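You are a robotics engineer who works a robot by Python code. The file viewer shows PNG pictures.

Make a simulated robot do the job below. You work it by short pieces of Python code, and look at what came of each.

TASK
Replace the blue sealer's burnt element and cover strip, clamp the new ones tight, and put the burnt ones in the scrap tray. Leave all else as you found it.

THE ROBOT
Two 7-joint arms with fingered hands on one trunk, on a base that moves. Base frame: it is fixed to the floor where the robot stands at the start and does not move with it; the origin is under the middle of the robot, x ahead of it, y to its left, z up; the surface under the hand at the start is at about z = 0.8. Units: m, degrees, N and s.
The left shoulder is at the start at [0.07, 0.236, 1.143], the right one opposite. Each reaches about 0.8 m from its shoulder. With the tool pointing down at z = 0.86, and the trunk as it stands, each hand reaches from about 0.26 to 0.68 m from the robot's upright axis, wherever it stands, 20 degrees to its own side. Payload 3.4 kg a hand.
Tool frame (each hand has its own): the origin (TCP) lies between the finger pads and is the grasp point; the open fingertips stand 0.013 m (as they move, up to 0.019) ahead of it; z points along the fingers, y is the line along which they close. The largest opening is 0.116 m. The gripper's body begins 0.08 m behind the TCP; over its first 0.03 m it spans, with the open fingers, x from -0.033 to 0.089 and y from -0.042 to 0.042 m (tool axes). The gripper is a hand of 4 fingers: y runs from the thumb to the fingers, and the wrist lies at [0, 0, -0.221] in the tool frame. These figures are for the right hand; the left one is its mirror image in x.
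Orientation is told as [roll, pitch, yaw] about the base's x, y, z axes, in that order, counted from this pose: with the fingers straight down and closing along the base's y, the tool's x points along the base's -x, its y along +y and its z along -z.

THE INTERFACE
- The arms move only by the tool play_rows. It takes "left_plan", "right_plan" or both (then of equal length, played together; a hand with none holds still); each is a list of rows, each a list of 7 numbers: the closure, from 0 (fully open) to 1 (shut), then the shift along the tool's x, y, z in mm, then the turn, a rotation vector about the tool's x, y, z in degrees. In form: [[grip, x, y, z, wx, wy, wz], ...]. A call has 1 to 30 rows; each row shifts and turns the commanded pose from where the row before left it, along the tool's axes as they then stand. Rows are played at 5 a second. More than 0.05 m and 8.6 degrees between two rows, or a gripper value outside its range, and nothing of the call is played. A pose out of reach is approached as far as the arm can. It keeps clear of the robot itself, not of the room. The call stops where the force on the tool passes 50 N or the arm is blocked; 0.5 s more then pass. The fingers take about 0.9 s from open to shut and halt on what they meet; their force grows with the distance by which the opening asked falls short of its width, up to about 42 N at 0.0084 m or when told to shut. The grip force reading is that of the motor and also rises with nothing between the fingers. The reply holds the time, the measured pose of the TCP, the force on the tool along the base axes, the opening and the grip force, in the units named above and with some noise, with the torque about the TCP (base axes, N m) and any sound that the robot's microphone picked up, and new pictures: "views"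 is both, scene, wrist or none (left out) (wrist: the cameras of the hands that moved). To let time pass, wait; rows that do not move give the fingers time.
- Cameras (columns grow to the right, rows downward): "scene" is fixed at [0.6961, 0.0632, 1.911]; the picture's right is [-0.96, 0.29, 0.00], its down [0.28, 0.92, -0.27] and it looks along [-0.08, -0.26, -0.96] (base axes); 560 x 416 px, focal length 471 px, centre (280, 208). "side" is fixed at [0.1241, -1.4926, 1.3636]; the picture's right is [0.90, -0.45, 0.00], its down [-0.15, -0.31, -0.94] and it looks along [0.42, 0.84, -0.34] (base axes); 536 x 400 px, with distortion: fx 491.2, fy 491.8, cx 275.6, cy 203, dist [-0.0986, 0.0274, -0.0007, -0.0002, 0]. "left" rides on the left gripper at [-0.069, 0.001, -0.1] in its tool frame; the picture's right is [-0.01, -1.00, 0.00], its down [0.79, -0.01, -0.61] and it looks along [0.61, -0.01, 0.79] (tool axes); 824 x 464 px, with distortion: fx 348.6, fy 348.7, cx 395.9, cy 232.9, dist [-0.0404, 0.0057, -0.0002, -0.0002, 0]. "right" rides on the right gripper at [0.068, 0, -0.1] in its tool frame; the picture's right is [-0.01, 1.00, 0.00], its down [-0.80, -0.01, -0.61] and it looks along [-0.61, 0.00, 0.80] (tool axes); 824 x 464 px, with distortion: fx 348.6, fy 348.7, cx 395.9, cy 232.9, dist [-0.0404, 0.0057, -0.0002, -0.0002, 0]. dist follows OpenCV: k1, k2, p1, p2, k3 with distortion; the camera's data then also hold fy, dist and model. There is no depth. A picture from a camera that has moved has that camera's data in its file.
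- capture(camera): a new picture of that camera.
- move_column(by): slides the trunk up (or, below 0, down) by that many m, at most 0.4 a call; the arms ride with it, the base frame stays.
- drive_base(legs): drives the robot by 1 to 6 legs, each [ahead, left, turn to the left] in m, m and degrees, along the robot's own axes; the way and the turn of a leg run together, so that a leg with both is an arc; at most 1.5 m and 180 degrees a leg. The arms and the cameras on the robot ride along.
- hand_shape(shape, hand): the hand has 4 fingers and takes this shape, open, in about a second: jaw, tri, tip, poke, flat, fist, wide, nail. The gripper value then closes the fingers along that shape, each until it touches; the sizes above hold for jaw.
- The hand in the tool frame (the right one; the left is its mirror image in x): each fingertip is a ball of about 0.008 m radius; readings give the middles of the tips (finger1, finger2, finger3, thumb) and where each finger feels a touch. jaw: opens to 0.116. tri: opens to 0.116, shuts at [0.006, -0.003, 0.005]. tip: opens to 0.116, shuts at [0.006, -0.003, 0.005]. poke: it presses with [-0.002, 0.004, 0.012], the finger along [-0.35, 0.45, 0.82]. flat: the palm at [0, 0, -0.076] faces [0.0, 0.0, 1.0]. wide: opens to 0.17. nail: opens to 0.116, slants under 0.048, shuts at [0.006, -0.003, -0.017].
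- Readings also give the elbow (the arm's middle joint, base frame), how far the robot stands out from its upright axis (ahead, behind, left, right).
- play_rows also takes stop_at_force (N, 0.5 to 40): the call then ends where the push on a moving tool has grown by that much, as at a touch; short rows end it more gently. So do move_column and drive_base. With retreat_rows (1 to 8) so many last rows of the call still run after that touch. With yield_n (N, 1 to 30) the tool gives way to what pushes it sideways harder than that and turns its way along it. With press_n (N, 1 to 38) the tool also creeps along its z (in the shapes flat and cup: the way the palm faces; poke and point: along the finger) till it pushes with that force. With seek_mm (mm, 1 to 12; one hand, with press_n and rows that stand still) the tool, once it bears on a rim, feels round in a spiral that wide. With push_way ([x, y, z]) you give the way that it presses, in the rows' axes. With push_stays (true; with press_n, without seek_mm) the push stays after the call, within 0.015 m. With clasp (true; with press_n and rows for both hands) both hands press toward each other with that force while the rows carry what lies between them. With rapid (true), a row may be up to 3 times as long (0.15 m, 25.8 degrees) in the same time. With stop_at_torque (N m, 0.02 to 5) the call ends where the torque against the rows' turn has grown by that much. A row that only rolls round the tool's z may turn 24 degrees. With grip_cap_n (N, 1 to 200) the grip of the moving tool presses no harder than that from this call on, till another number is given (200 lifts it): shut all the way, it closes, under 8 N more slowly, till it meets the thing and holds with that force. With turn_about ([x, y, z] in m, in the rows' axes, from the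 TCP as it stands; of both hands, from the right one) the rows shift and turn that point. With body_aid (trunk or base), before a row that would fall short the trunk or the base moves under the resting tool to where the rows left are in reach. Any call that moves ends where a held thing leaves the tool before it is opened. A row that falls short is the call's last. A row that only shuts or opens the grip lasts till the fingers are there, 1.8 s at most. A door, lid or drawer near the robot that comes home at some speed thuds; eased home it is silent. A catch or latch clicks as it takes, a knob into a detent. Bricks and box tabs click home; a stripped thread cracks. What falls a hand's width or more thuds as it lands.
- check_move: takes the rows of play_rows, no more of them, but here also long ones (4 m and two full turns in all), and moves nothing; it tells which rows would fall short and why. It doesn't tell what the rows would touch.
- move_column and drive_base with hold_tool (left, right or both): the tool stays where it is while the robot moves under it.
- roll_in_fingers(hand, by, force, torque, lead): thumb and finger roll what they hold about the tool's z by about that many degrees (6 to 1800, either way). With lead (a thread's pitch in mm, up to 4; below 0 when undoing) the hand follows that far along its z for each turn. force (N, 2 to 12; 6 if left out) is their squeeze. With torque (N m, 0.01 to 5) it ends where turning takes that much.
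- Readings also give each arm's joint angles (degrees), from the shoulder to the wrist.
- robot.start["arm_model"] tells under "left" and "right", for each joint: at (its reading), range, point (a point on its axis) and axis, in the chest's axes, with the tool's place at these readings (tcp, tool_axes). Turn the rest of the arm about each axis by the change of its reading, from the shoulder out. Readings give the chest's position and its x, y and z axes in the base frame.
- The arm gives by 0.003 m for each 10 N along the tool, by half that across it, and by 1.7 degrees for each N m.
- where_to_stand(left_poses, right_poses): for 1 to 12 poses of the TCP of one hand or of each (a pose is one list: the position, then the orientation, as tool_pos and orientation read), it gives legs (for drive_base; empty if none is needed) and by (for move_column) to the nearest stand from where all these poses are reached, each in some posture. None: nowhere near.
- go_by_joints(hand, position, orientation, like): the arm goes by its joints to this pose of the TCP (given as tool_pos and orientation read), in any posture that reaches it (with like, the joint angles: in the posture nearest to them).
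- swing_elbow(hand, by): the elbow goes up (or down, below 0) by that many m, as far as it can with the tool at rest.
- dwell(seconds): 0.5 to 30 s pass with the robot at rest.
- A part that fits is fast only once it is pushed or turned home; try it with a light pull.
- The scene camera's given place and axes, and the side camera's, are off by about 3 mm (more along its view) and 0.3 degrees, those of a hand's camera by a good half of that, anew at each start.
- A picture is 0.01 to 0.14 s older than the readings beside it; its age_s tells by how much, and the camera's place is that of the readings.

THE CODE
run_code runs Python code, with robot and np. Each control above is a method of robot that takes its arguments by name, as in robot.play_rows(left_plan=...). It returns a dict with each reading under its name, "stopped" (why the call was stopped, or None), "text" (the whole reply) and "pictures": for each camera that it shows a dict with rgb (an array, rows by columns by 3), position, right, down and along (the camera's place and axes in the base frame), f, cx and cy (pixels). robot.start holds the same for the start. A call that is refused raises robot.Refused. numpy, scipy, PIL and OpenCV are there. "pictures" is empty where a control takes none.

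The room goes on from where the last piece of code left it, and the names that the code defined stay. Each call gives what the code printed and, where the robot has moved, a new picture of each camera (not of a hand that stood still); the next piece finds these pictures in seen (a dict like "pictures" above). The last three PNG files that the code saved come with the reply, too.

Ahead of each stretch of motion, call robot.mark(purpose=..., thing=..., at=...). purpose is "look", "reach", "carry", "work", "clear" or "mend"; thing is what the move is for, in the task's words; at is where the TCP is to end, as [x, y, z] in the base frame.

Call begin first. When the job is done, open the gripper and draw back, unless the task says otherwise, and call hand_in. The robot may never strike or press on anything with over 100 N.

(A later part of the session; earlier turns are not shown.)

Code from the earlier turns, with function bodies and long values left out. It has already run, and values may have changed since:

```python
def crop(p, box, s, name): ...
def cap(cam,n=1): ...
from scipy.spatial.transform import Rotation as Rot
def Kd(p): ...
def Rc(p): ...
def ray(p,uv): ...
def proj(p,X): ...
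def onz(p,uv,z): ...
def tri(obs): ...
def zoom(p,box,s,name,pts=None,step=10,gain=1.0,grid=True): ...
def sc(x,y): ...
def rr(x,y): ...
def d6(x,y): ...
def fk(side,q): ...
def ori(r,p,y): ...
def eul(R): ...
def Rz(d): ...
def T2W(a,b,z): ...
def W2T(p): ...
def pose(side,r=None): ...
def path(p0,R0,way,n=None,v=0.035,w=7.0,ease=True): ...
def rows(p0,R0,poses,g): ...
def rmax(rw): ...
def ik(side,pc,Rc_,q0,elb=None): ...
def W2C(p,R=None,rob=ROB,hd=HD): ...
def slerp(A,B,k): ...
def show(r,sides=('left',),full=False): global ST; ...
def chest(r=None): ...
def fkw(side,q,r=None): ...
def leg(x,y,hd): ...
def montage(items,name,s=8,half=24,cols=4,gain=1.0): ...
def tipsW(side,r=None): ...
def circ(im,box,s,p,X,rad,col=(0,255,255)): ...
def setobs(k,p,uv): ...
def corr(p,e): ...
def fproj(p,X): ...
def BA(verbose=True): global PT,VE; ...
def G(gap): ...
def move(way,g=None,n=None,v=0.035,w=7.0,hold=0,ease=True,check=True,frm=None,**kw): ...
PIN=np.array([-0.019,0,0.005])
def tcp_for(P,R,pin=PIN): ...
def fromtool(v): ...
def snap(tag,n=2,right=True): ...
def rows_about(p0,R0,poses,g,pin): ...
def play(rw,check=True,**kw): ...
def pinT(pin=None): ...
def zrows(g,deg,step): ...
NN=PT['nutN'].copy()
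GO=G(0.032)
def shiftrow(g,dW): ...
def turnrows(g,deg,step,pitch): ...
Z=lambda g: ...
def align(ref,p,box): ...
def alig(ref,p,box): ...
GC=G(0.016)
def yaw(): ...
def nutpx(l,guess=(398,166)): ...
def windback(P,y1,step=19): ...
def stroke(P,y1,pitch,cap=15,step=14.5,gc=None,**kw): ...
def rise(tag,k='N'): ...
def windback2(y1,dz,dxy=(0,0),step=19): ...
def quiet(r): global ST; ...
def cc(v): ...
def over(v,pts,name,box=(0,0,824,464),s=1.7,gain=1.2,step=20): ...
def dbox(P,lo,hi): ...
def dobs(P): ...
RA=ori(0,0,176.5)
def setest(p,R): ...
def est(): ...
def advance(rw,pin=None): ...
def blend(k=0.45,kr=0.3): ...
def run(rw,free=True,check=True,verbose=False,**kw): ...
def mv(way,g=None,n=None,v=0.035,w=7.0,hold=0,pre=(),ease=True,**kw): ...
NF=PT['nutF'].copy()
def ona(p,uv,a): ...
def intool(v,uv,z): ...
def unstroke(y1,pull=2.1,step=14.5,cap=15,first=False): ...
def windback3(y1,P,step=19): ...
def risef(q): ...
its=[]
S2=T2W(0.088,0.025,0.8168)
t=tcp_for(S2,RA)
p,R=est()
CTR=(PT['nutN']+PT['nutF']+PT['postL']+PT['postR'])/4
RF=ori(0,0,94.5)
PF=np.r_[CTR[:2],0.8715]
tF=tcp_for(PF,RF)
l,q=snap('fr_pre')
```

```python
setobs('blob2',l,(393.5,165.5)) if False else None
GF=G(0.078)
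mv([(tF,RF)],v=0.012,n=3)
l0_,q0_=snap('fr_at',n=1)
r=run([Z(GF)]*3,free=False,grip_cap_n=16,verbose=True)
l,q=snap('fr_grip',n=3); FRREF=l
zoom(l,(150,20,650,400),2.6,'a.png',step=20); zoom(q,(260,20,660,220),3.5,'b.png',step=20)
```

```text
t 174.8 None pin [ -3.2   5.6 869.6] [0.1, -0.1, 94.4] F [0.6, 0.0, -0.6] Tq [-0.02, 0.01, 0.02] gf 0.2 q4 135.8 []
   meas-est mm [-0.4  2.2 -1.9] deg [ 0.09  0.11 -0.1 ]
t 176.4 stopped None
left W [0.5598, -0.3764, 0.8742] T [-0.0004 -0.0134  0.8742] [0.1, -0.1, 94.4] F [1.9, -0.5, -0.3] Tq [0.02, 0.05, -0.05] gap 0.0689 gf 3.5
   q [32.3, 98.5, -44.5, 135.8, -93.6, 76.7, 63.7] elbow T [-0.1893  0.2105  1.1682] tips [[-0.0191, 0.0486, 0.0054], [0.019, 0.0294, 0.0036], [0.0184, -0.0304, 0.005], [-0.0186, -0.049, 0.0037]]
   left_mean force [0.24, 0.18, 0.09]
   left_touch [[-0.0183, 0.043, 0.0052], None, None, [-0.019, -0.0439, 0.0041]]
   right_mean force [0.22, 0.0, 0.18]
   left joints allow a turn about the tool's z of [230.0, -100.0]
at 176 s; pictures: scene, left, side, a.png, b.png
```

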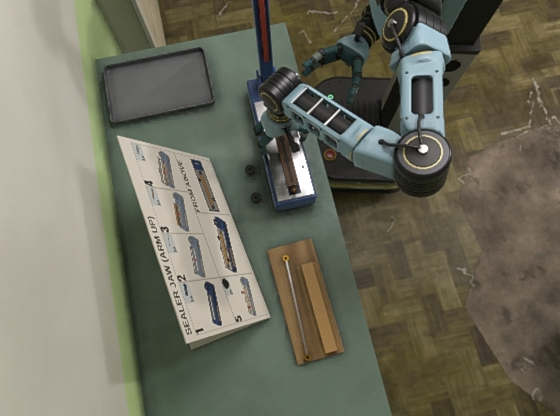

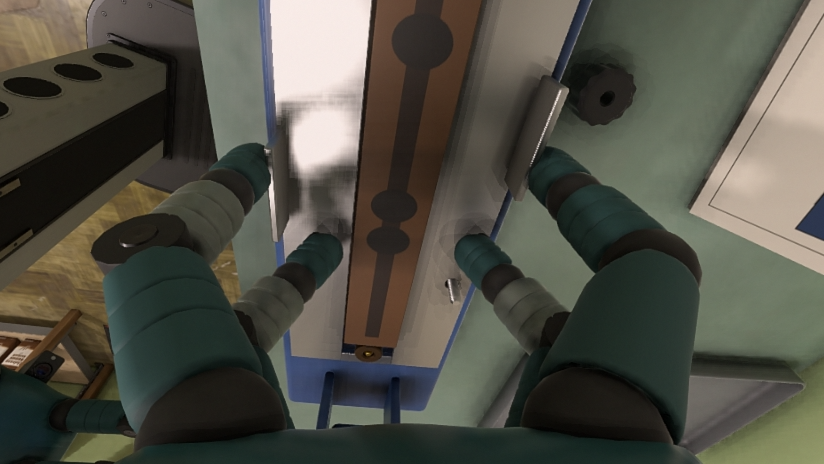

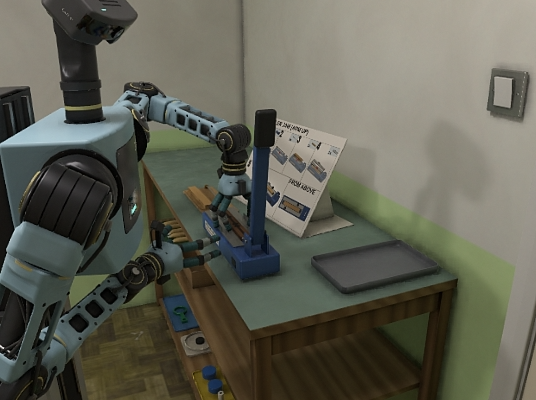

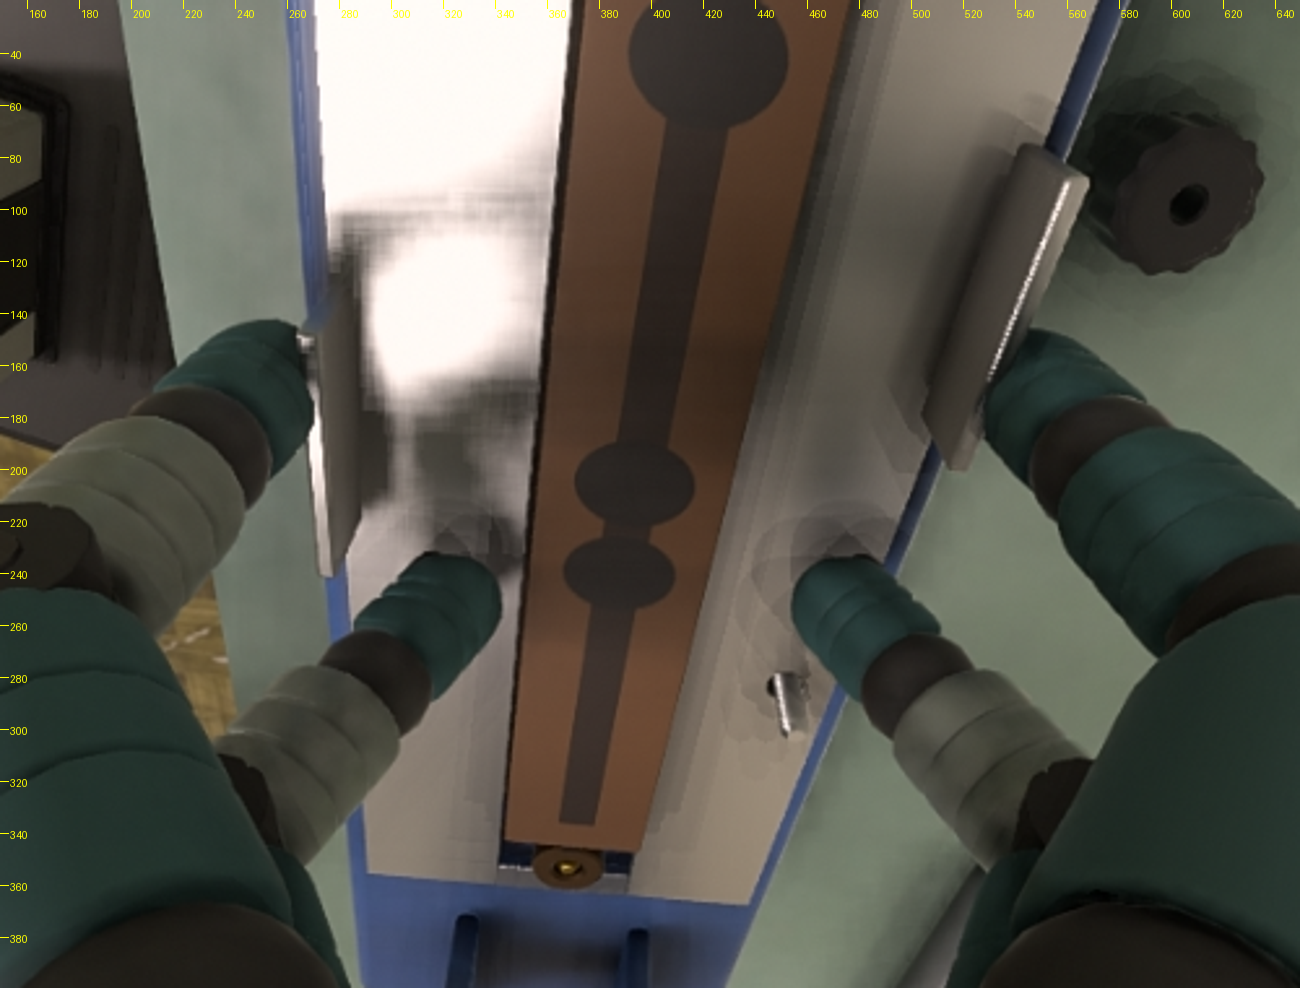

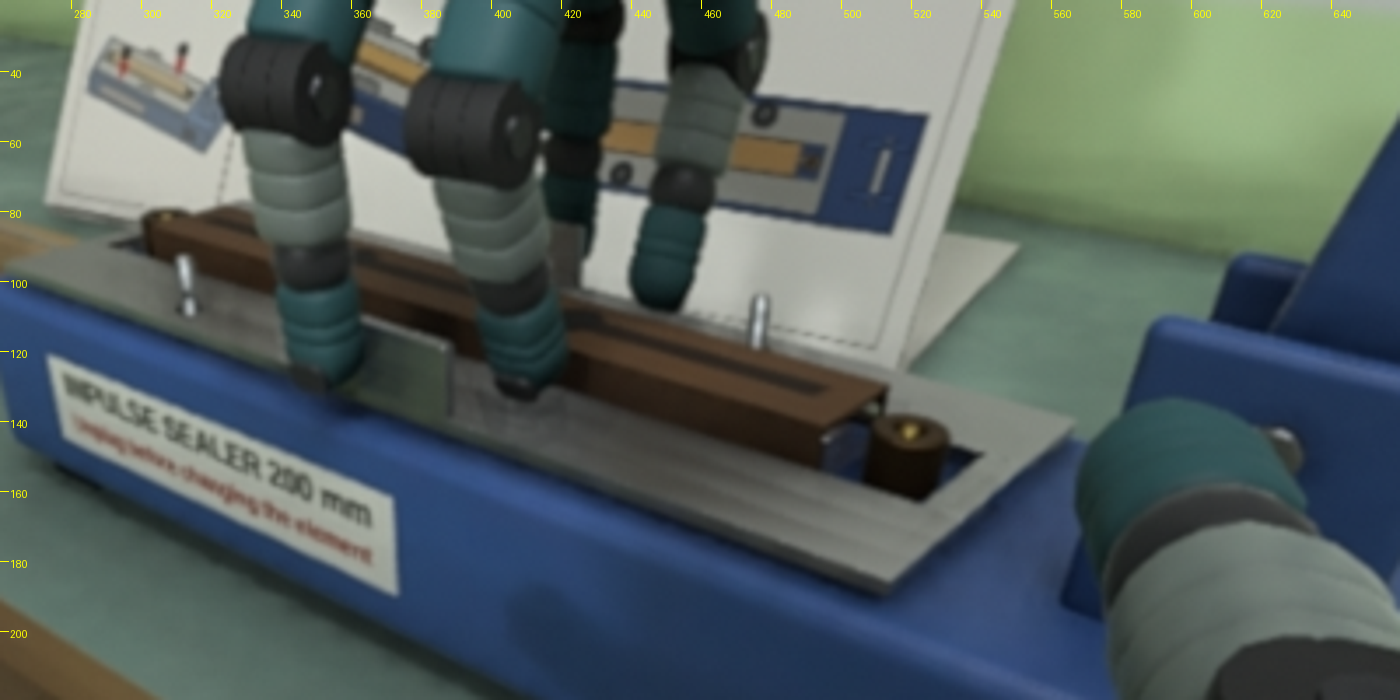

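```python
blend(0.4); FRPOSE=est()
RP=ori(0,0,184.5); PFT=T2W(0.245,-0.099,0.8145); tP=tcp_for(PFT,RP)
robot.mark(purpose='carry',thing='clamp frame, set aside on the table',at=[float(x) for x in tP])
r=run([[GF,0,0,-2,0,0,0]]*3+[[GF,0,0,-4,0,0,0]]*7+[Z(GF)]*2,stop_at_force=8,verbose=True)
l,q=snap('fr_up',n=2)
zoom(l,(150,20,650,400),2.6,'a.png',step=20); zoom(q,(240,0,640,200),3.5,'b.png',step=20)
```

```text
meas-est mm [ 0.   1.  -1.4] deg [ 0.06  0.08 -0.07]
t 178.3 stopped stopped in row 7 (left hand): the held thing left the tool; the commanded pose is now the measured one
left W [0.5606, -0.3775, 0.8901] T [ 0.0005 -0.0145  0.8901] [0.1, -0.1, 94.4] F [1.2, 0.1, 0.9] Tq [0.03, -0.01, 0.0] gap 0.078 gf 0.1
   q [33.7, 99.3, -42.7, 136.1, -91.0, 78.6, 63.4] elbow T [-0.1921  0.2116  1.1761] tips [[-0.0189, 0.0472, 0.0052], [0.0191, 0.0456, 0.0045], [0.0189, -0.0477, 0.0048], [-0.0182, -0.0469, 0.005]]
   left joints allow a turn about the tool's z of [230.0, -100.0]
   stopped in row 7 (left hand) the held thing left the tool; the commanded pose is now the measured one
at 178 s; pictures: scene, left, side, a.png, b.png
```

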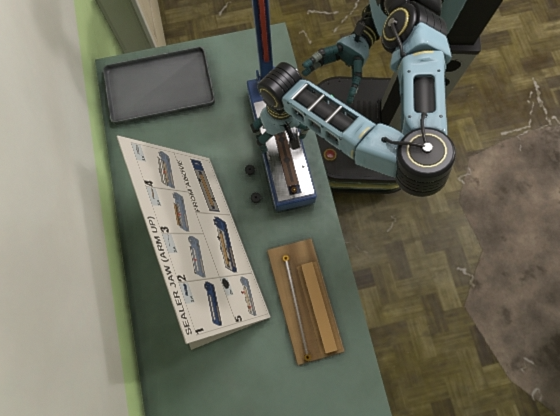

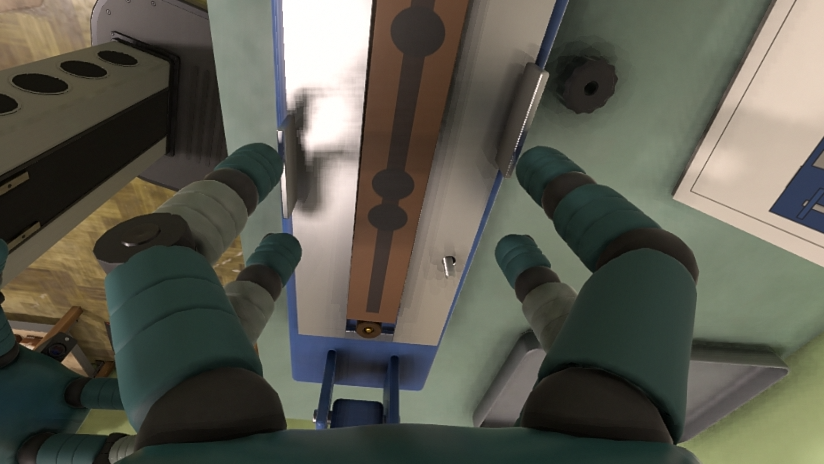

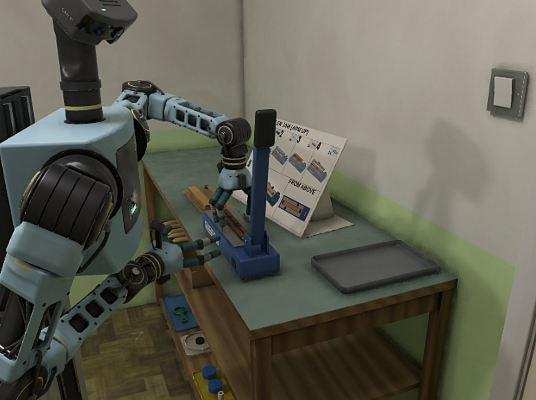

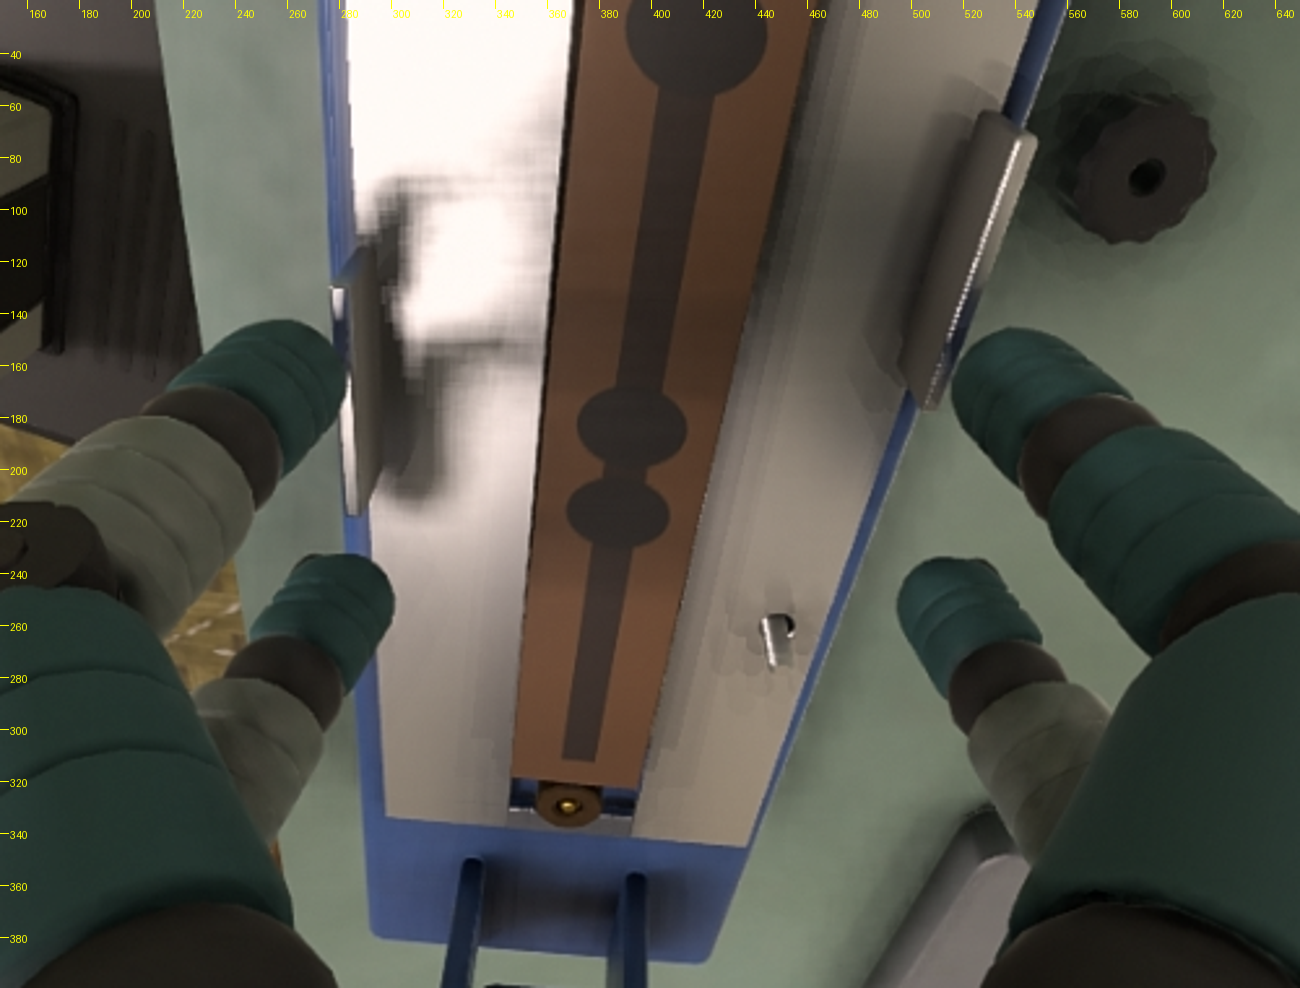

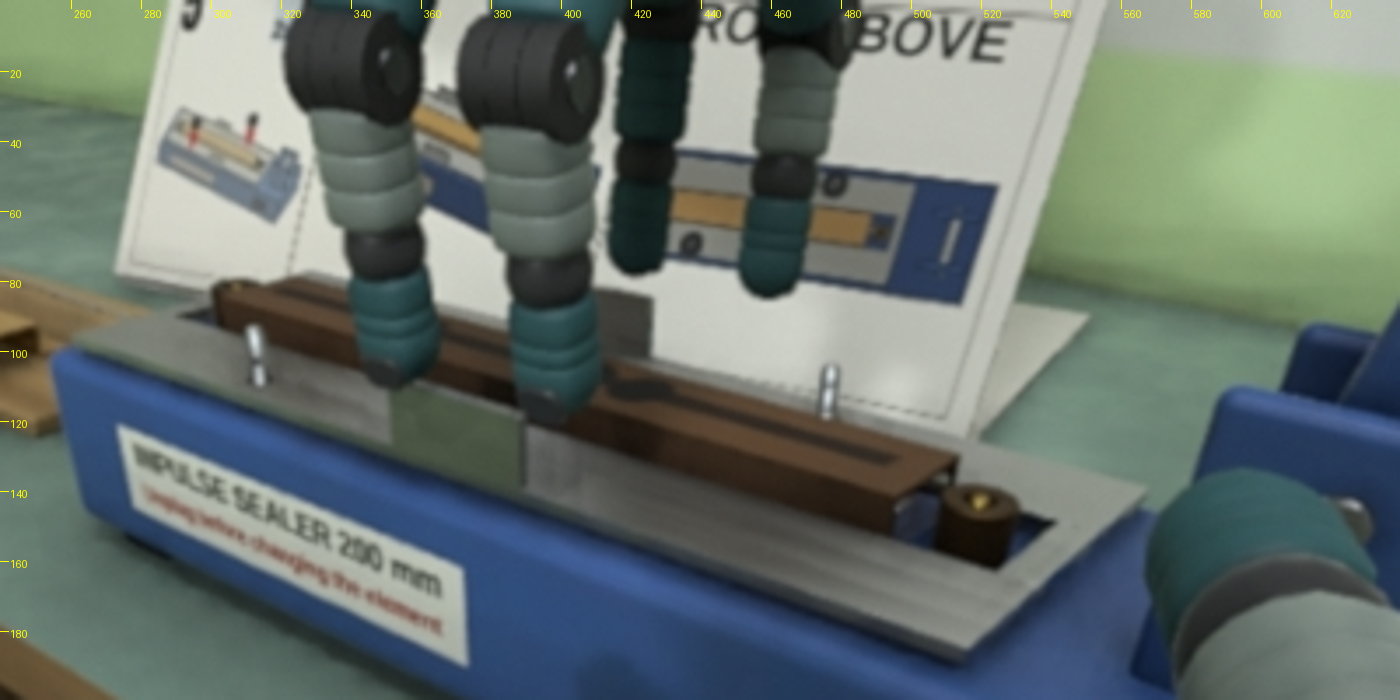

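```python
def Ry(d): return Rot.from_euler('y',d,degrees=True).as_matrix()
RF=ori(0,0,94.5)@Ry(15); PF=np.r_[CTR[:2],0.8710]; tF=tcp_for(PF,RF)
p,R=est(); setest(np.r_[(p[:2]+FRPOSE[0][:2])/2,p[2]],ori(0,0,94.4))
robot.mark(purpose='mend',thing='clamp frame, grip again by its tabs',at=[float(x) for x in tF])
mv([(tcp_for(PF+[0,0,0.014],slerp(R,RF,0.75)),slerp(R,RF,0.75)),(tF,RF)],g=([0,0.3,1],[G(0.09),G(0.099),G(0.099)]),v=0.008,w=6,hold=1)
l,q=snap('fr_at2',n=1); w=cc(l)
over(l,[PT[k] for k in('postR','tabN_L','tabN_R','tabF_L','tabF_R','blob1','blob2','frNR','frFR')],'a.png',box=(100,0,700,400),s=2.2)
zoom(q,(260,20,660,220),3.5,'b.png',step=20)
```

```text
t 179.8 None pin [ -2.5   3.1 872. ] [-0.2, 14.9, 94.4] F [0.1, 0.1, -0.7] Tq [0.01, 0.01, 0.03] gf 0.1 q4 134.5 []
   meas-est mm [ 0.3 -0.3  1. ] deg [ 0.11 -0.18 -0.05]
at 180 s; pictures: scene, left, side, a.png, b.png
```

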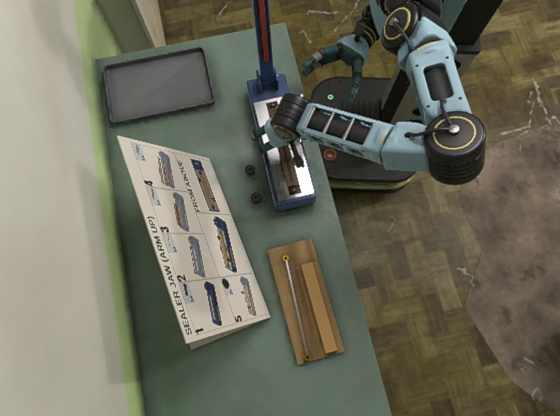

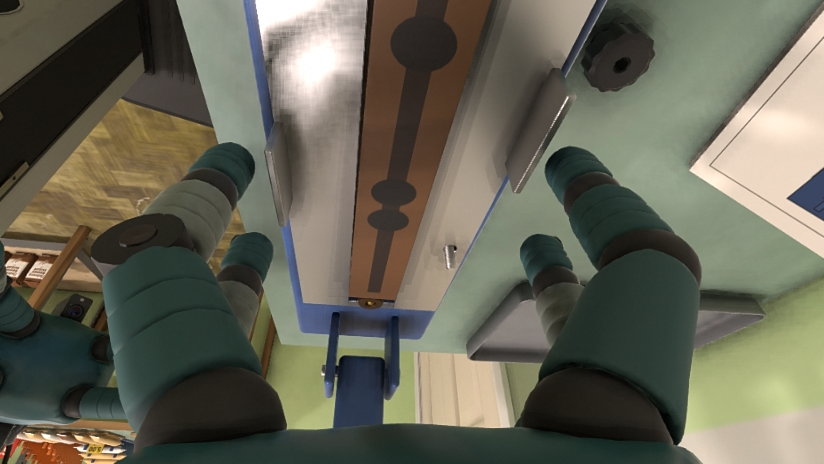

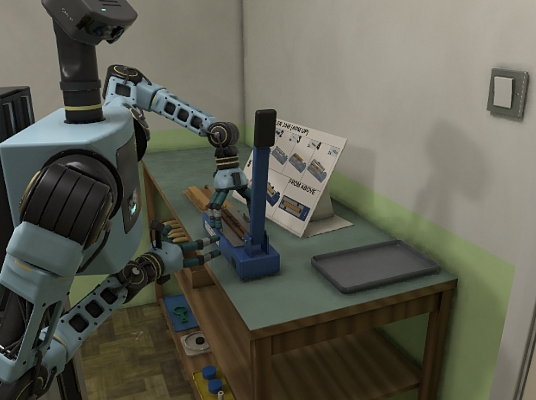

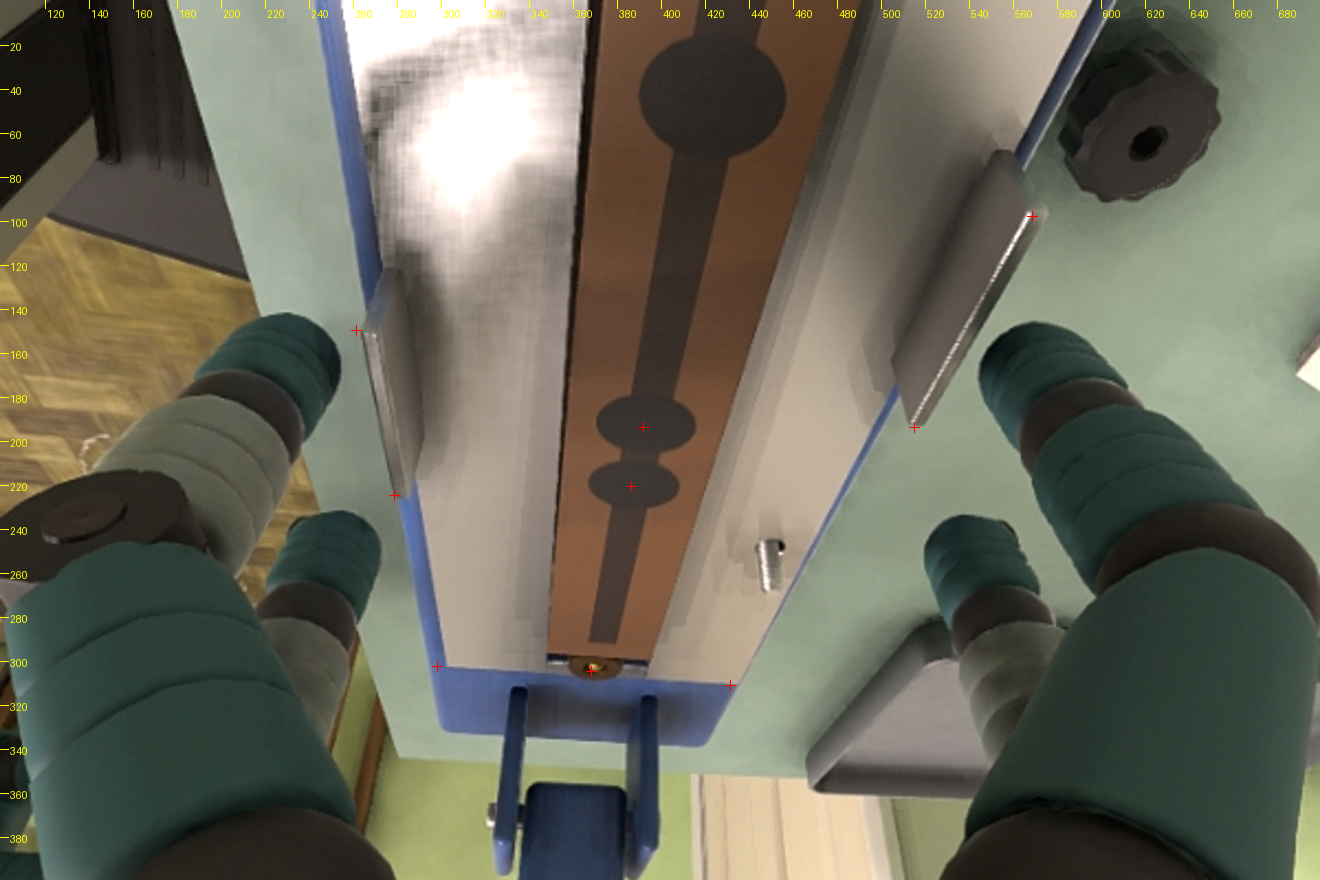

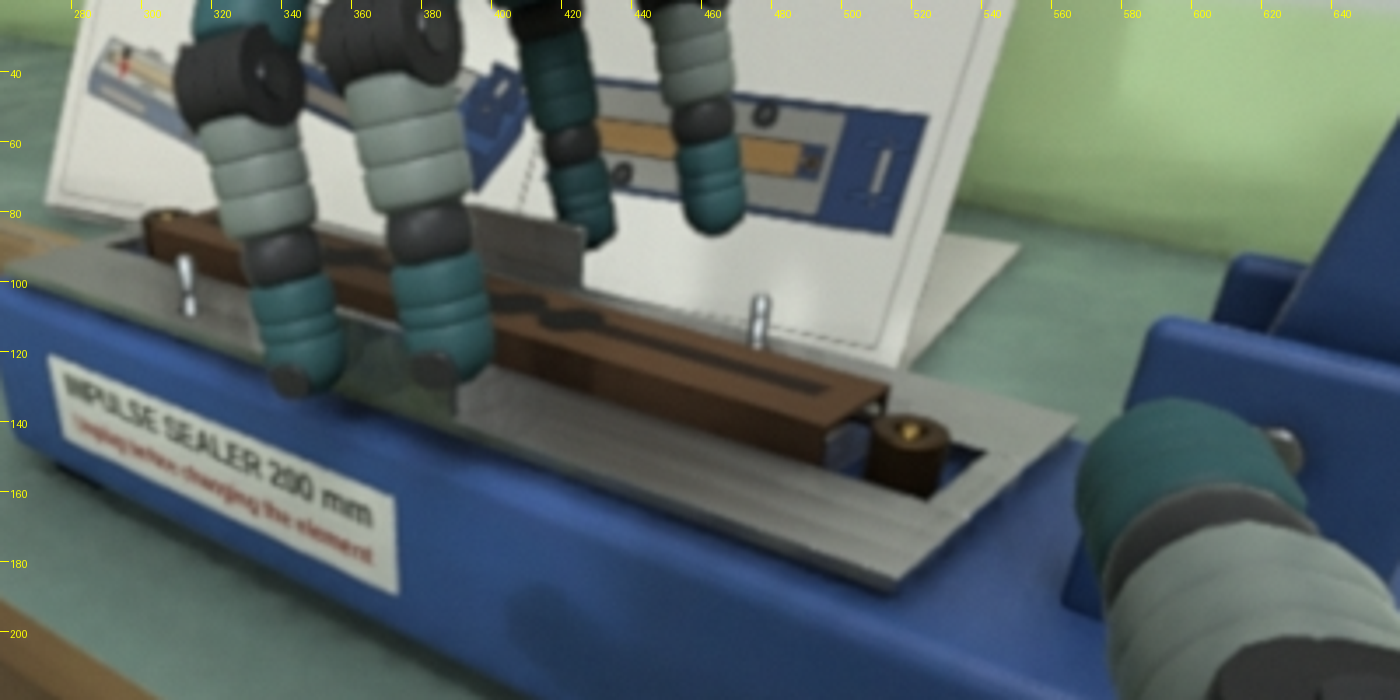

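```python
r=run([[1,0,0,0.0,0,0,0],Z(1),Z(1)],free=False,grip_cap_n=25,verbose=True)
l,q=snap('fr_grip2',n=3); FRREF=l; blend(0.3); FRPOSE=est()
zoom(l,(150,20,650,400),2.6,'a.png',step=20); zoom(q,(260,20,660,220),3.5,'b.png',step=20)
```

```text
t 181.8 stopped None
left W [0.5599, -0.3768, 0.8817] T [-0.0003 -0.0138  0.8817] [-0.2, 14.8, 94.4] F [0.9, -0.6, -0.2] Tq [-0.01, 0.03, -0.03] gap 0.0749 gf 0.0
   q [37.1, 111.6, -54.8, 134.5, -77.3, 55.8, 46.0] elbow T [-0.2327  0.2121  1.2122] tips [[-0.0195, 0.0523, 0.0048], [0.0188, 0.0329, 0.0047], [0.0188, -0.0314, 0.005], [-0.0183, -0.0524, 0.0047]]
   left_mean force [0.21, -0.1, -0.2]
   right_mean force [-0.08, 0.06, 0.09]
   left joints allow a turn about the tool's z of [220.0, -170.0]
   meas-est mm [ 0.1 -0.2  0.5] deg [ 0.18 -0.12 -0.03]
at 184 s; pictures: scene, left, side, a.png, b.png
```

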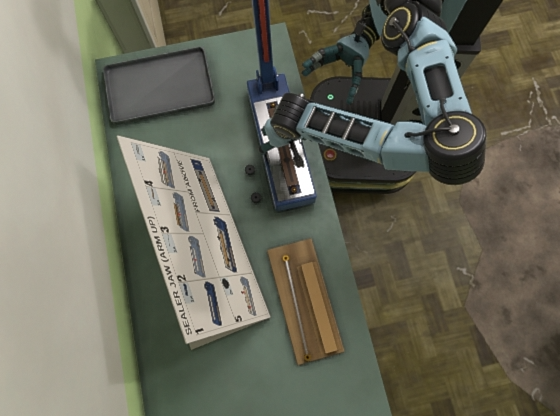

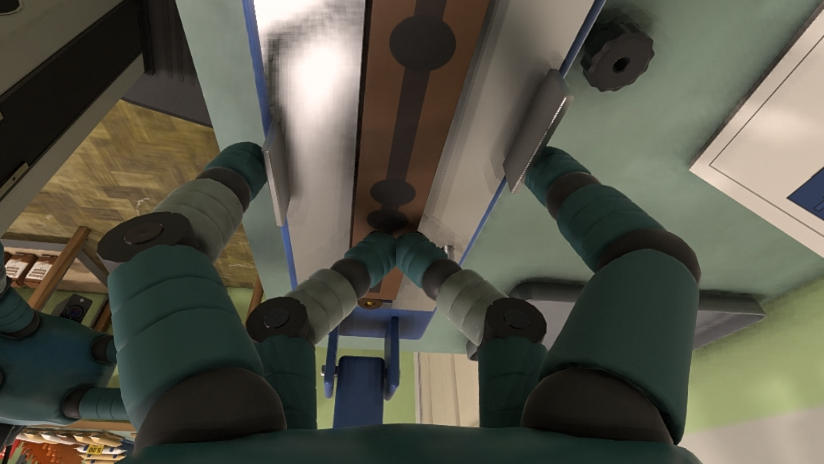

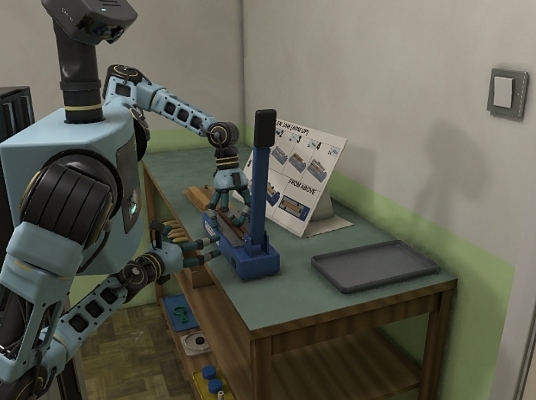

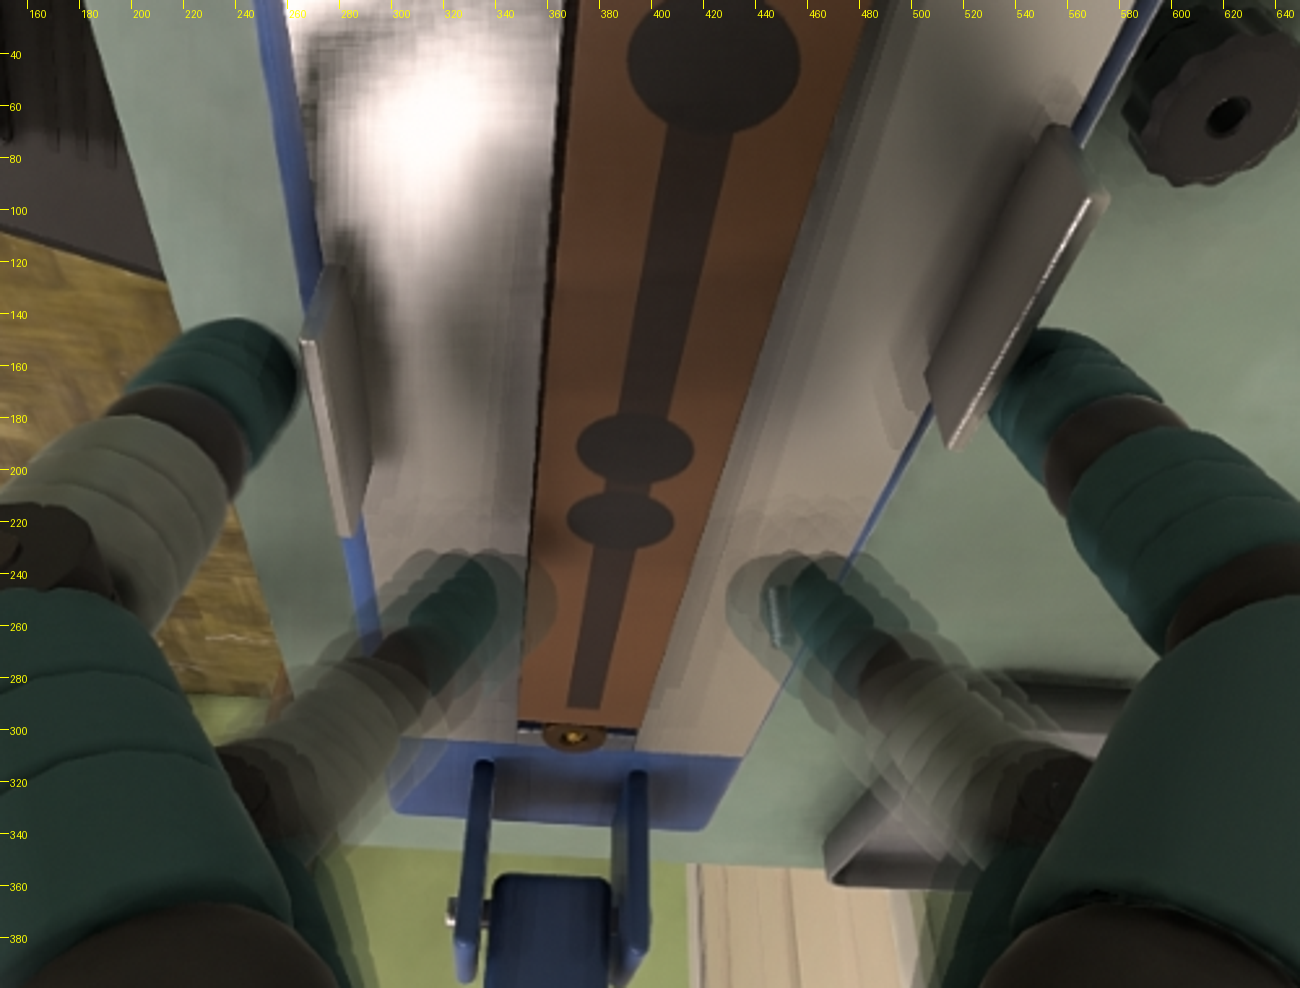

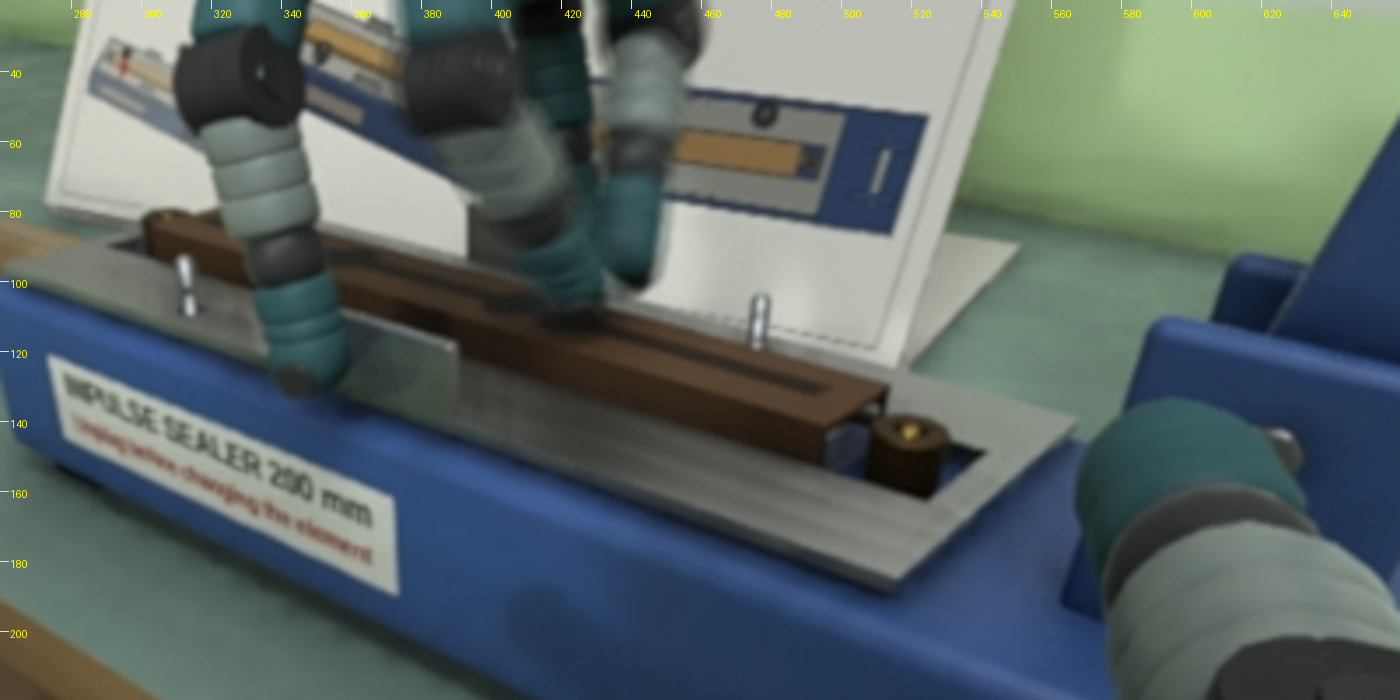

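```python
r=robot.dwell(seconds=0.5); show(r)
l,q=snap('fr_grip3',n=3); FRREF=l; blend(0.3); FRPOSE=est()
zoom(l,(150,20,650,400),2.6,'a.png',step=20)
```

```text
t 184.4 stopped None
left W [0.5609, -0.3767, 0.8814] T [ 0.0007 -0.0137  0.8814] [-0.2, 14.7, 94.2] F [3.0, -0.7, 0.5] Tq [-0.01, 0.02, -0.16] gap 0.0512 gf 25.1
   q [37.1, 111.5, -54.8, 134.4, -77.3, 55.9, 45.8] elbow T [-0.2343  0.2119  1.2126] tips [[-0.0188, 0.0502, 0.0045], [0.0185, 0.0052, 0.0038], [0.0193, -0.0042, 0.0052], [-0.0182, -0.0473, 0.0048]]
   left_mean force [1.54, -0.47, -0.04]
   left_touch [[-0.0183, 0.0448, 0.0057], None, None, [-0.0193, -0.0416, 0.0043]]
   right_mean force [0.14, 0.41, 0.6]
   meas-est mm [1.1 0.  0.1] deg [ 0.23 -0.08 -0.22]
at 184 s; pictures: scene, left, side, a.png
```

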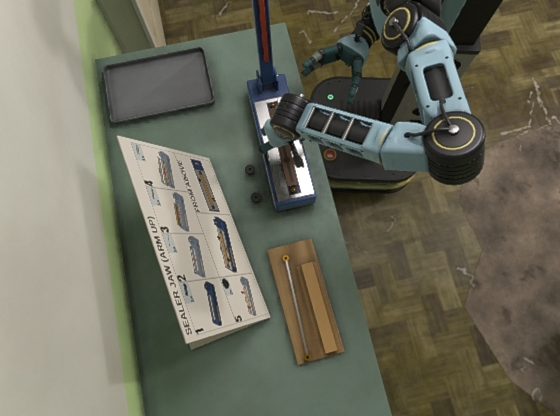

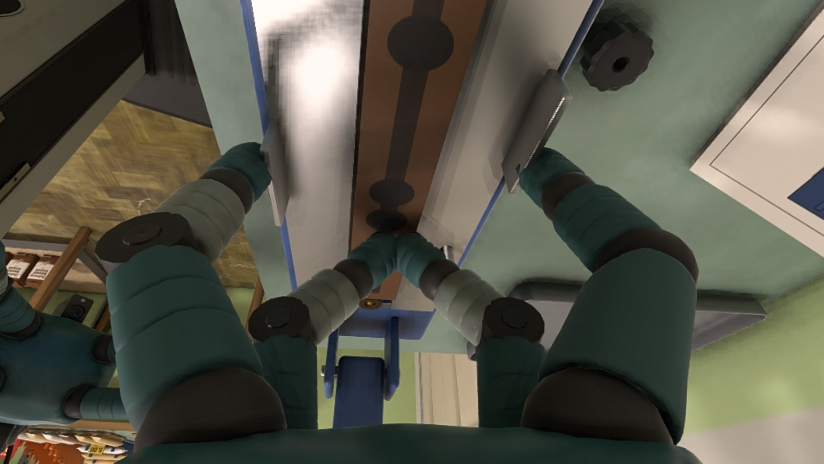

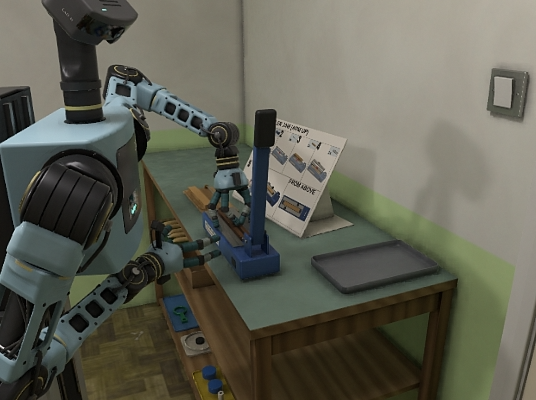

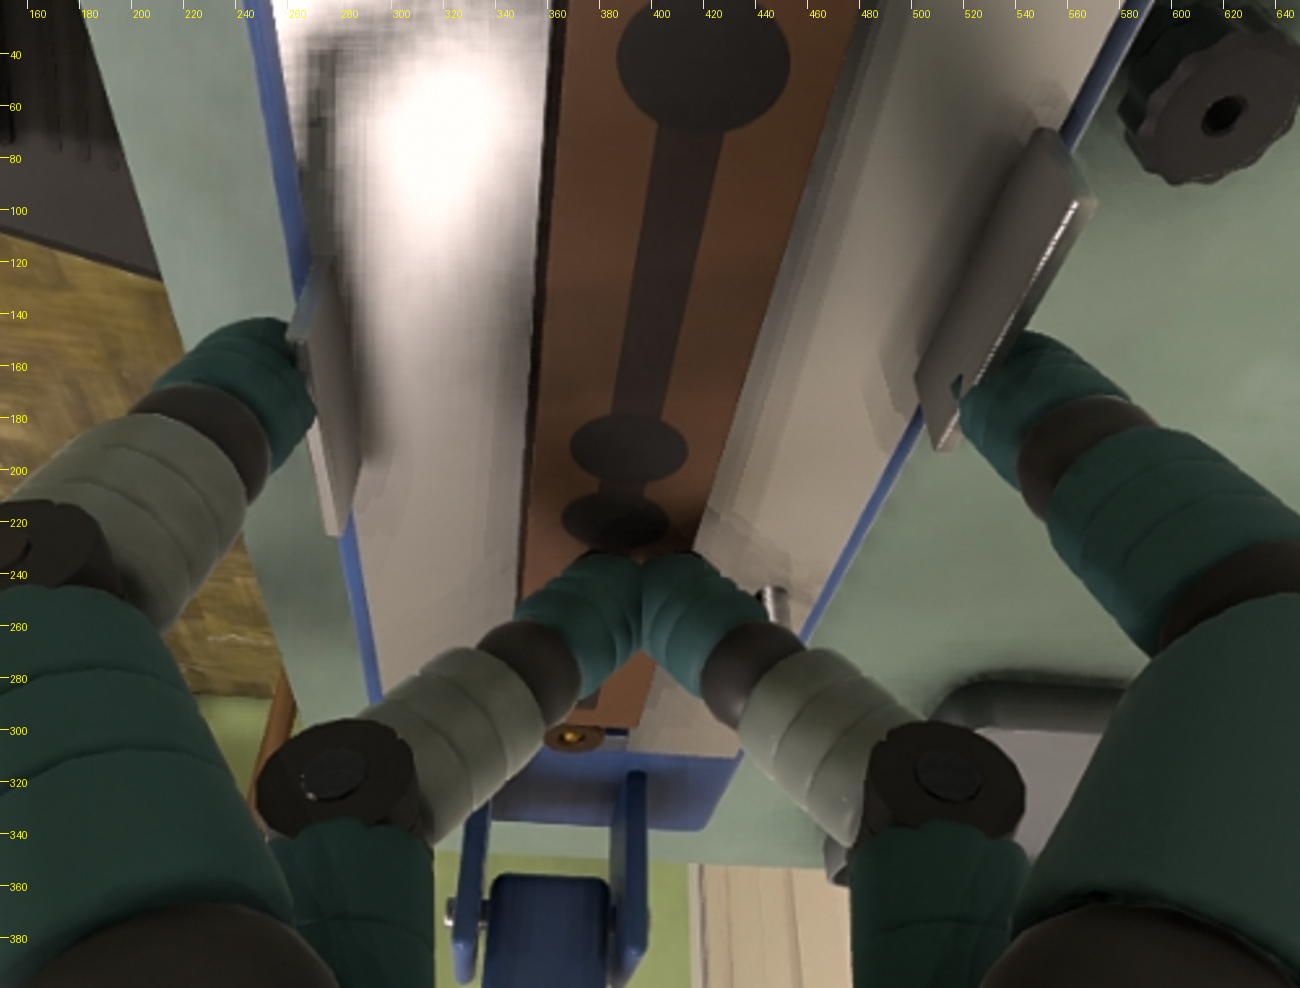

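```python
def vrows(g,steps):
    p,R=est(); return [[g]+list(R.T@np.array([0,0,s]))+[0,0,0] for s in steps]
robot.mark(purpose='carry',thing='clamp frame, set aside on the table',at=[float(x) for x in tP])
r=run(vrows(1,[2,2,3,4,4,4,4,4,4,4])+[Z(1)]*2,stop_at_force=14,verbose=True)
l,q=snap('fr_up',n=2)
zoom(l,(150,20,650,400),2.6,'a.png',step=20); zoom(q,(240,0,640,200),3.5,'b.png',step=20)
```

```text
t 187.0 stopped None
left W [0.5606, -0.3779, 0.917] T [ 0.0005 -0.0149  0.917 ] [-0.2, 14.8, 94.3] F [0.5, 0.4, -4.0] Tq [-0.06, 0.0, 0.02] gap 0.0499 gf 24.2
   q [40.3, 114.5, -51.0, 135.4, -71.3, 60.5, 44.8] elbow T [-0.2478  0.2115  1.2247] tips [[-0.0188, 0.0502, 0.0045], [0.0185, 0.0052, 0.0038], [0.0193, -0.0042, 0.0052], [-0.0187, -0.0457, 0.0039]]
   left_mean force [0.0, -0.11, -3.45]
   left_touch [[-0.0182, 0.0454, 0.0062], None, None, [-0.0182, -0.0407, 0.0041]]
   right_mean force [-0.15, 0.45, -0.28]
   left joints allow a turn about the tool's z of [220.0, -160.0]
   meas-est mm [ 0.5 -1.2  0.6] deg [ 0.06 -0.06 -0.06]
at 187 s; pictures: scene, left, side, a.png, b.png
```

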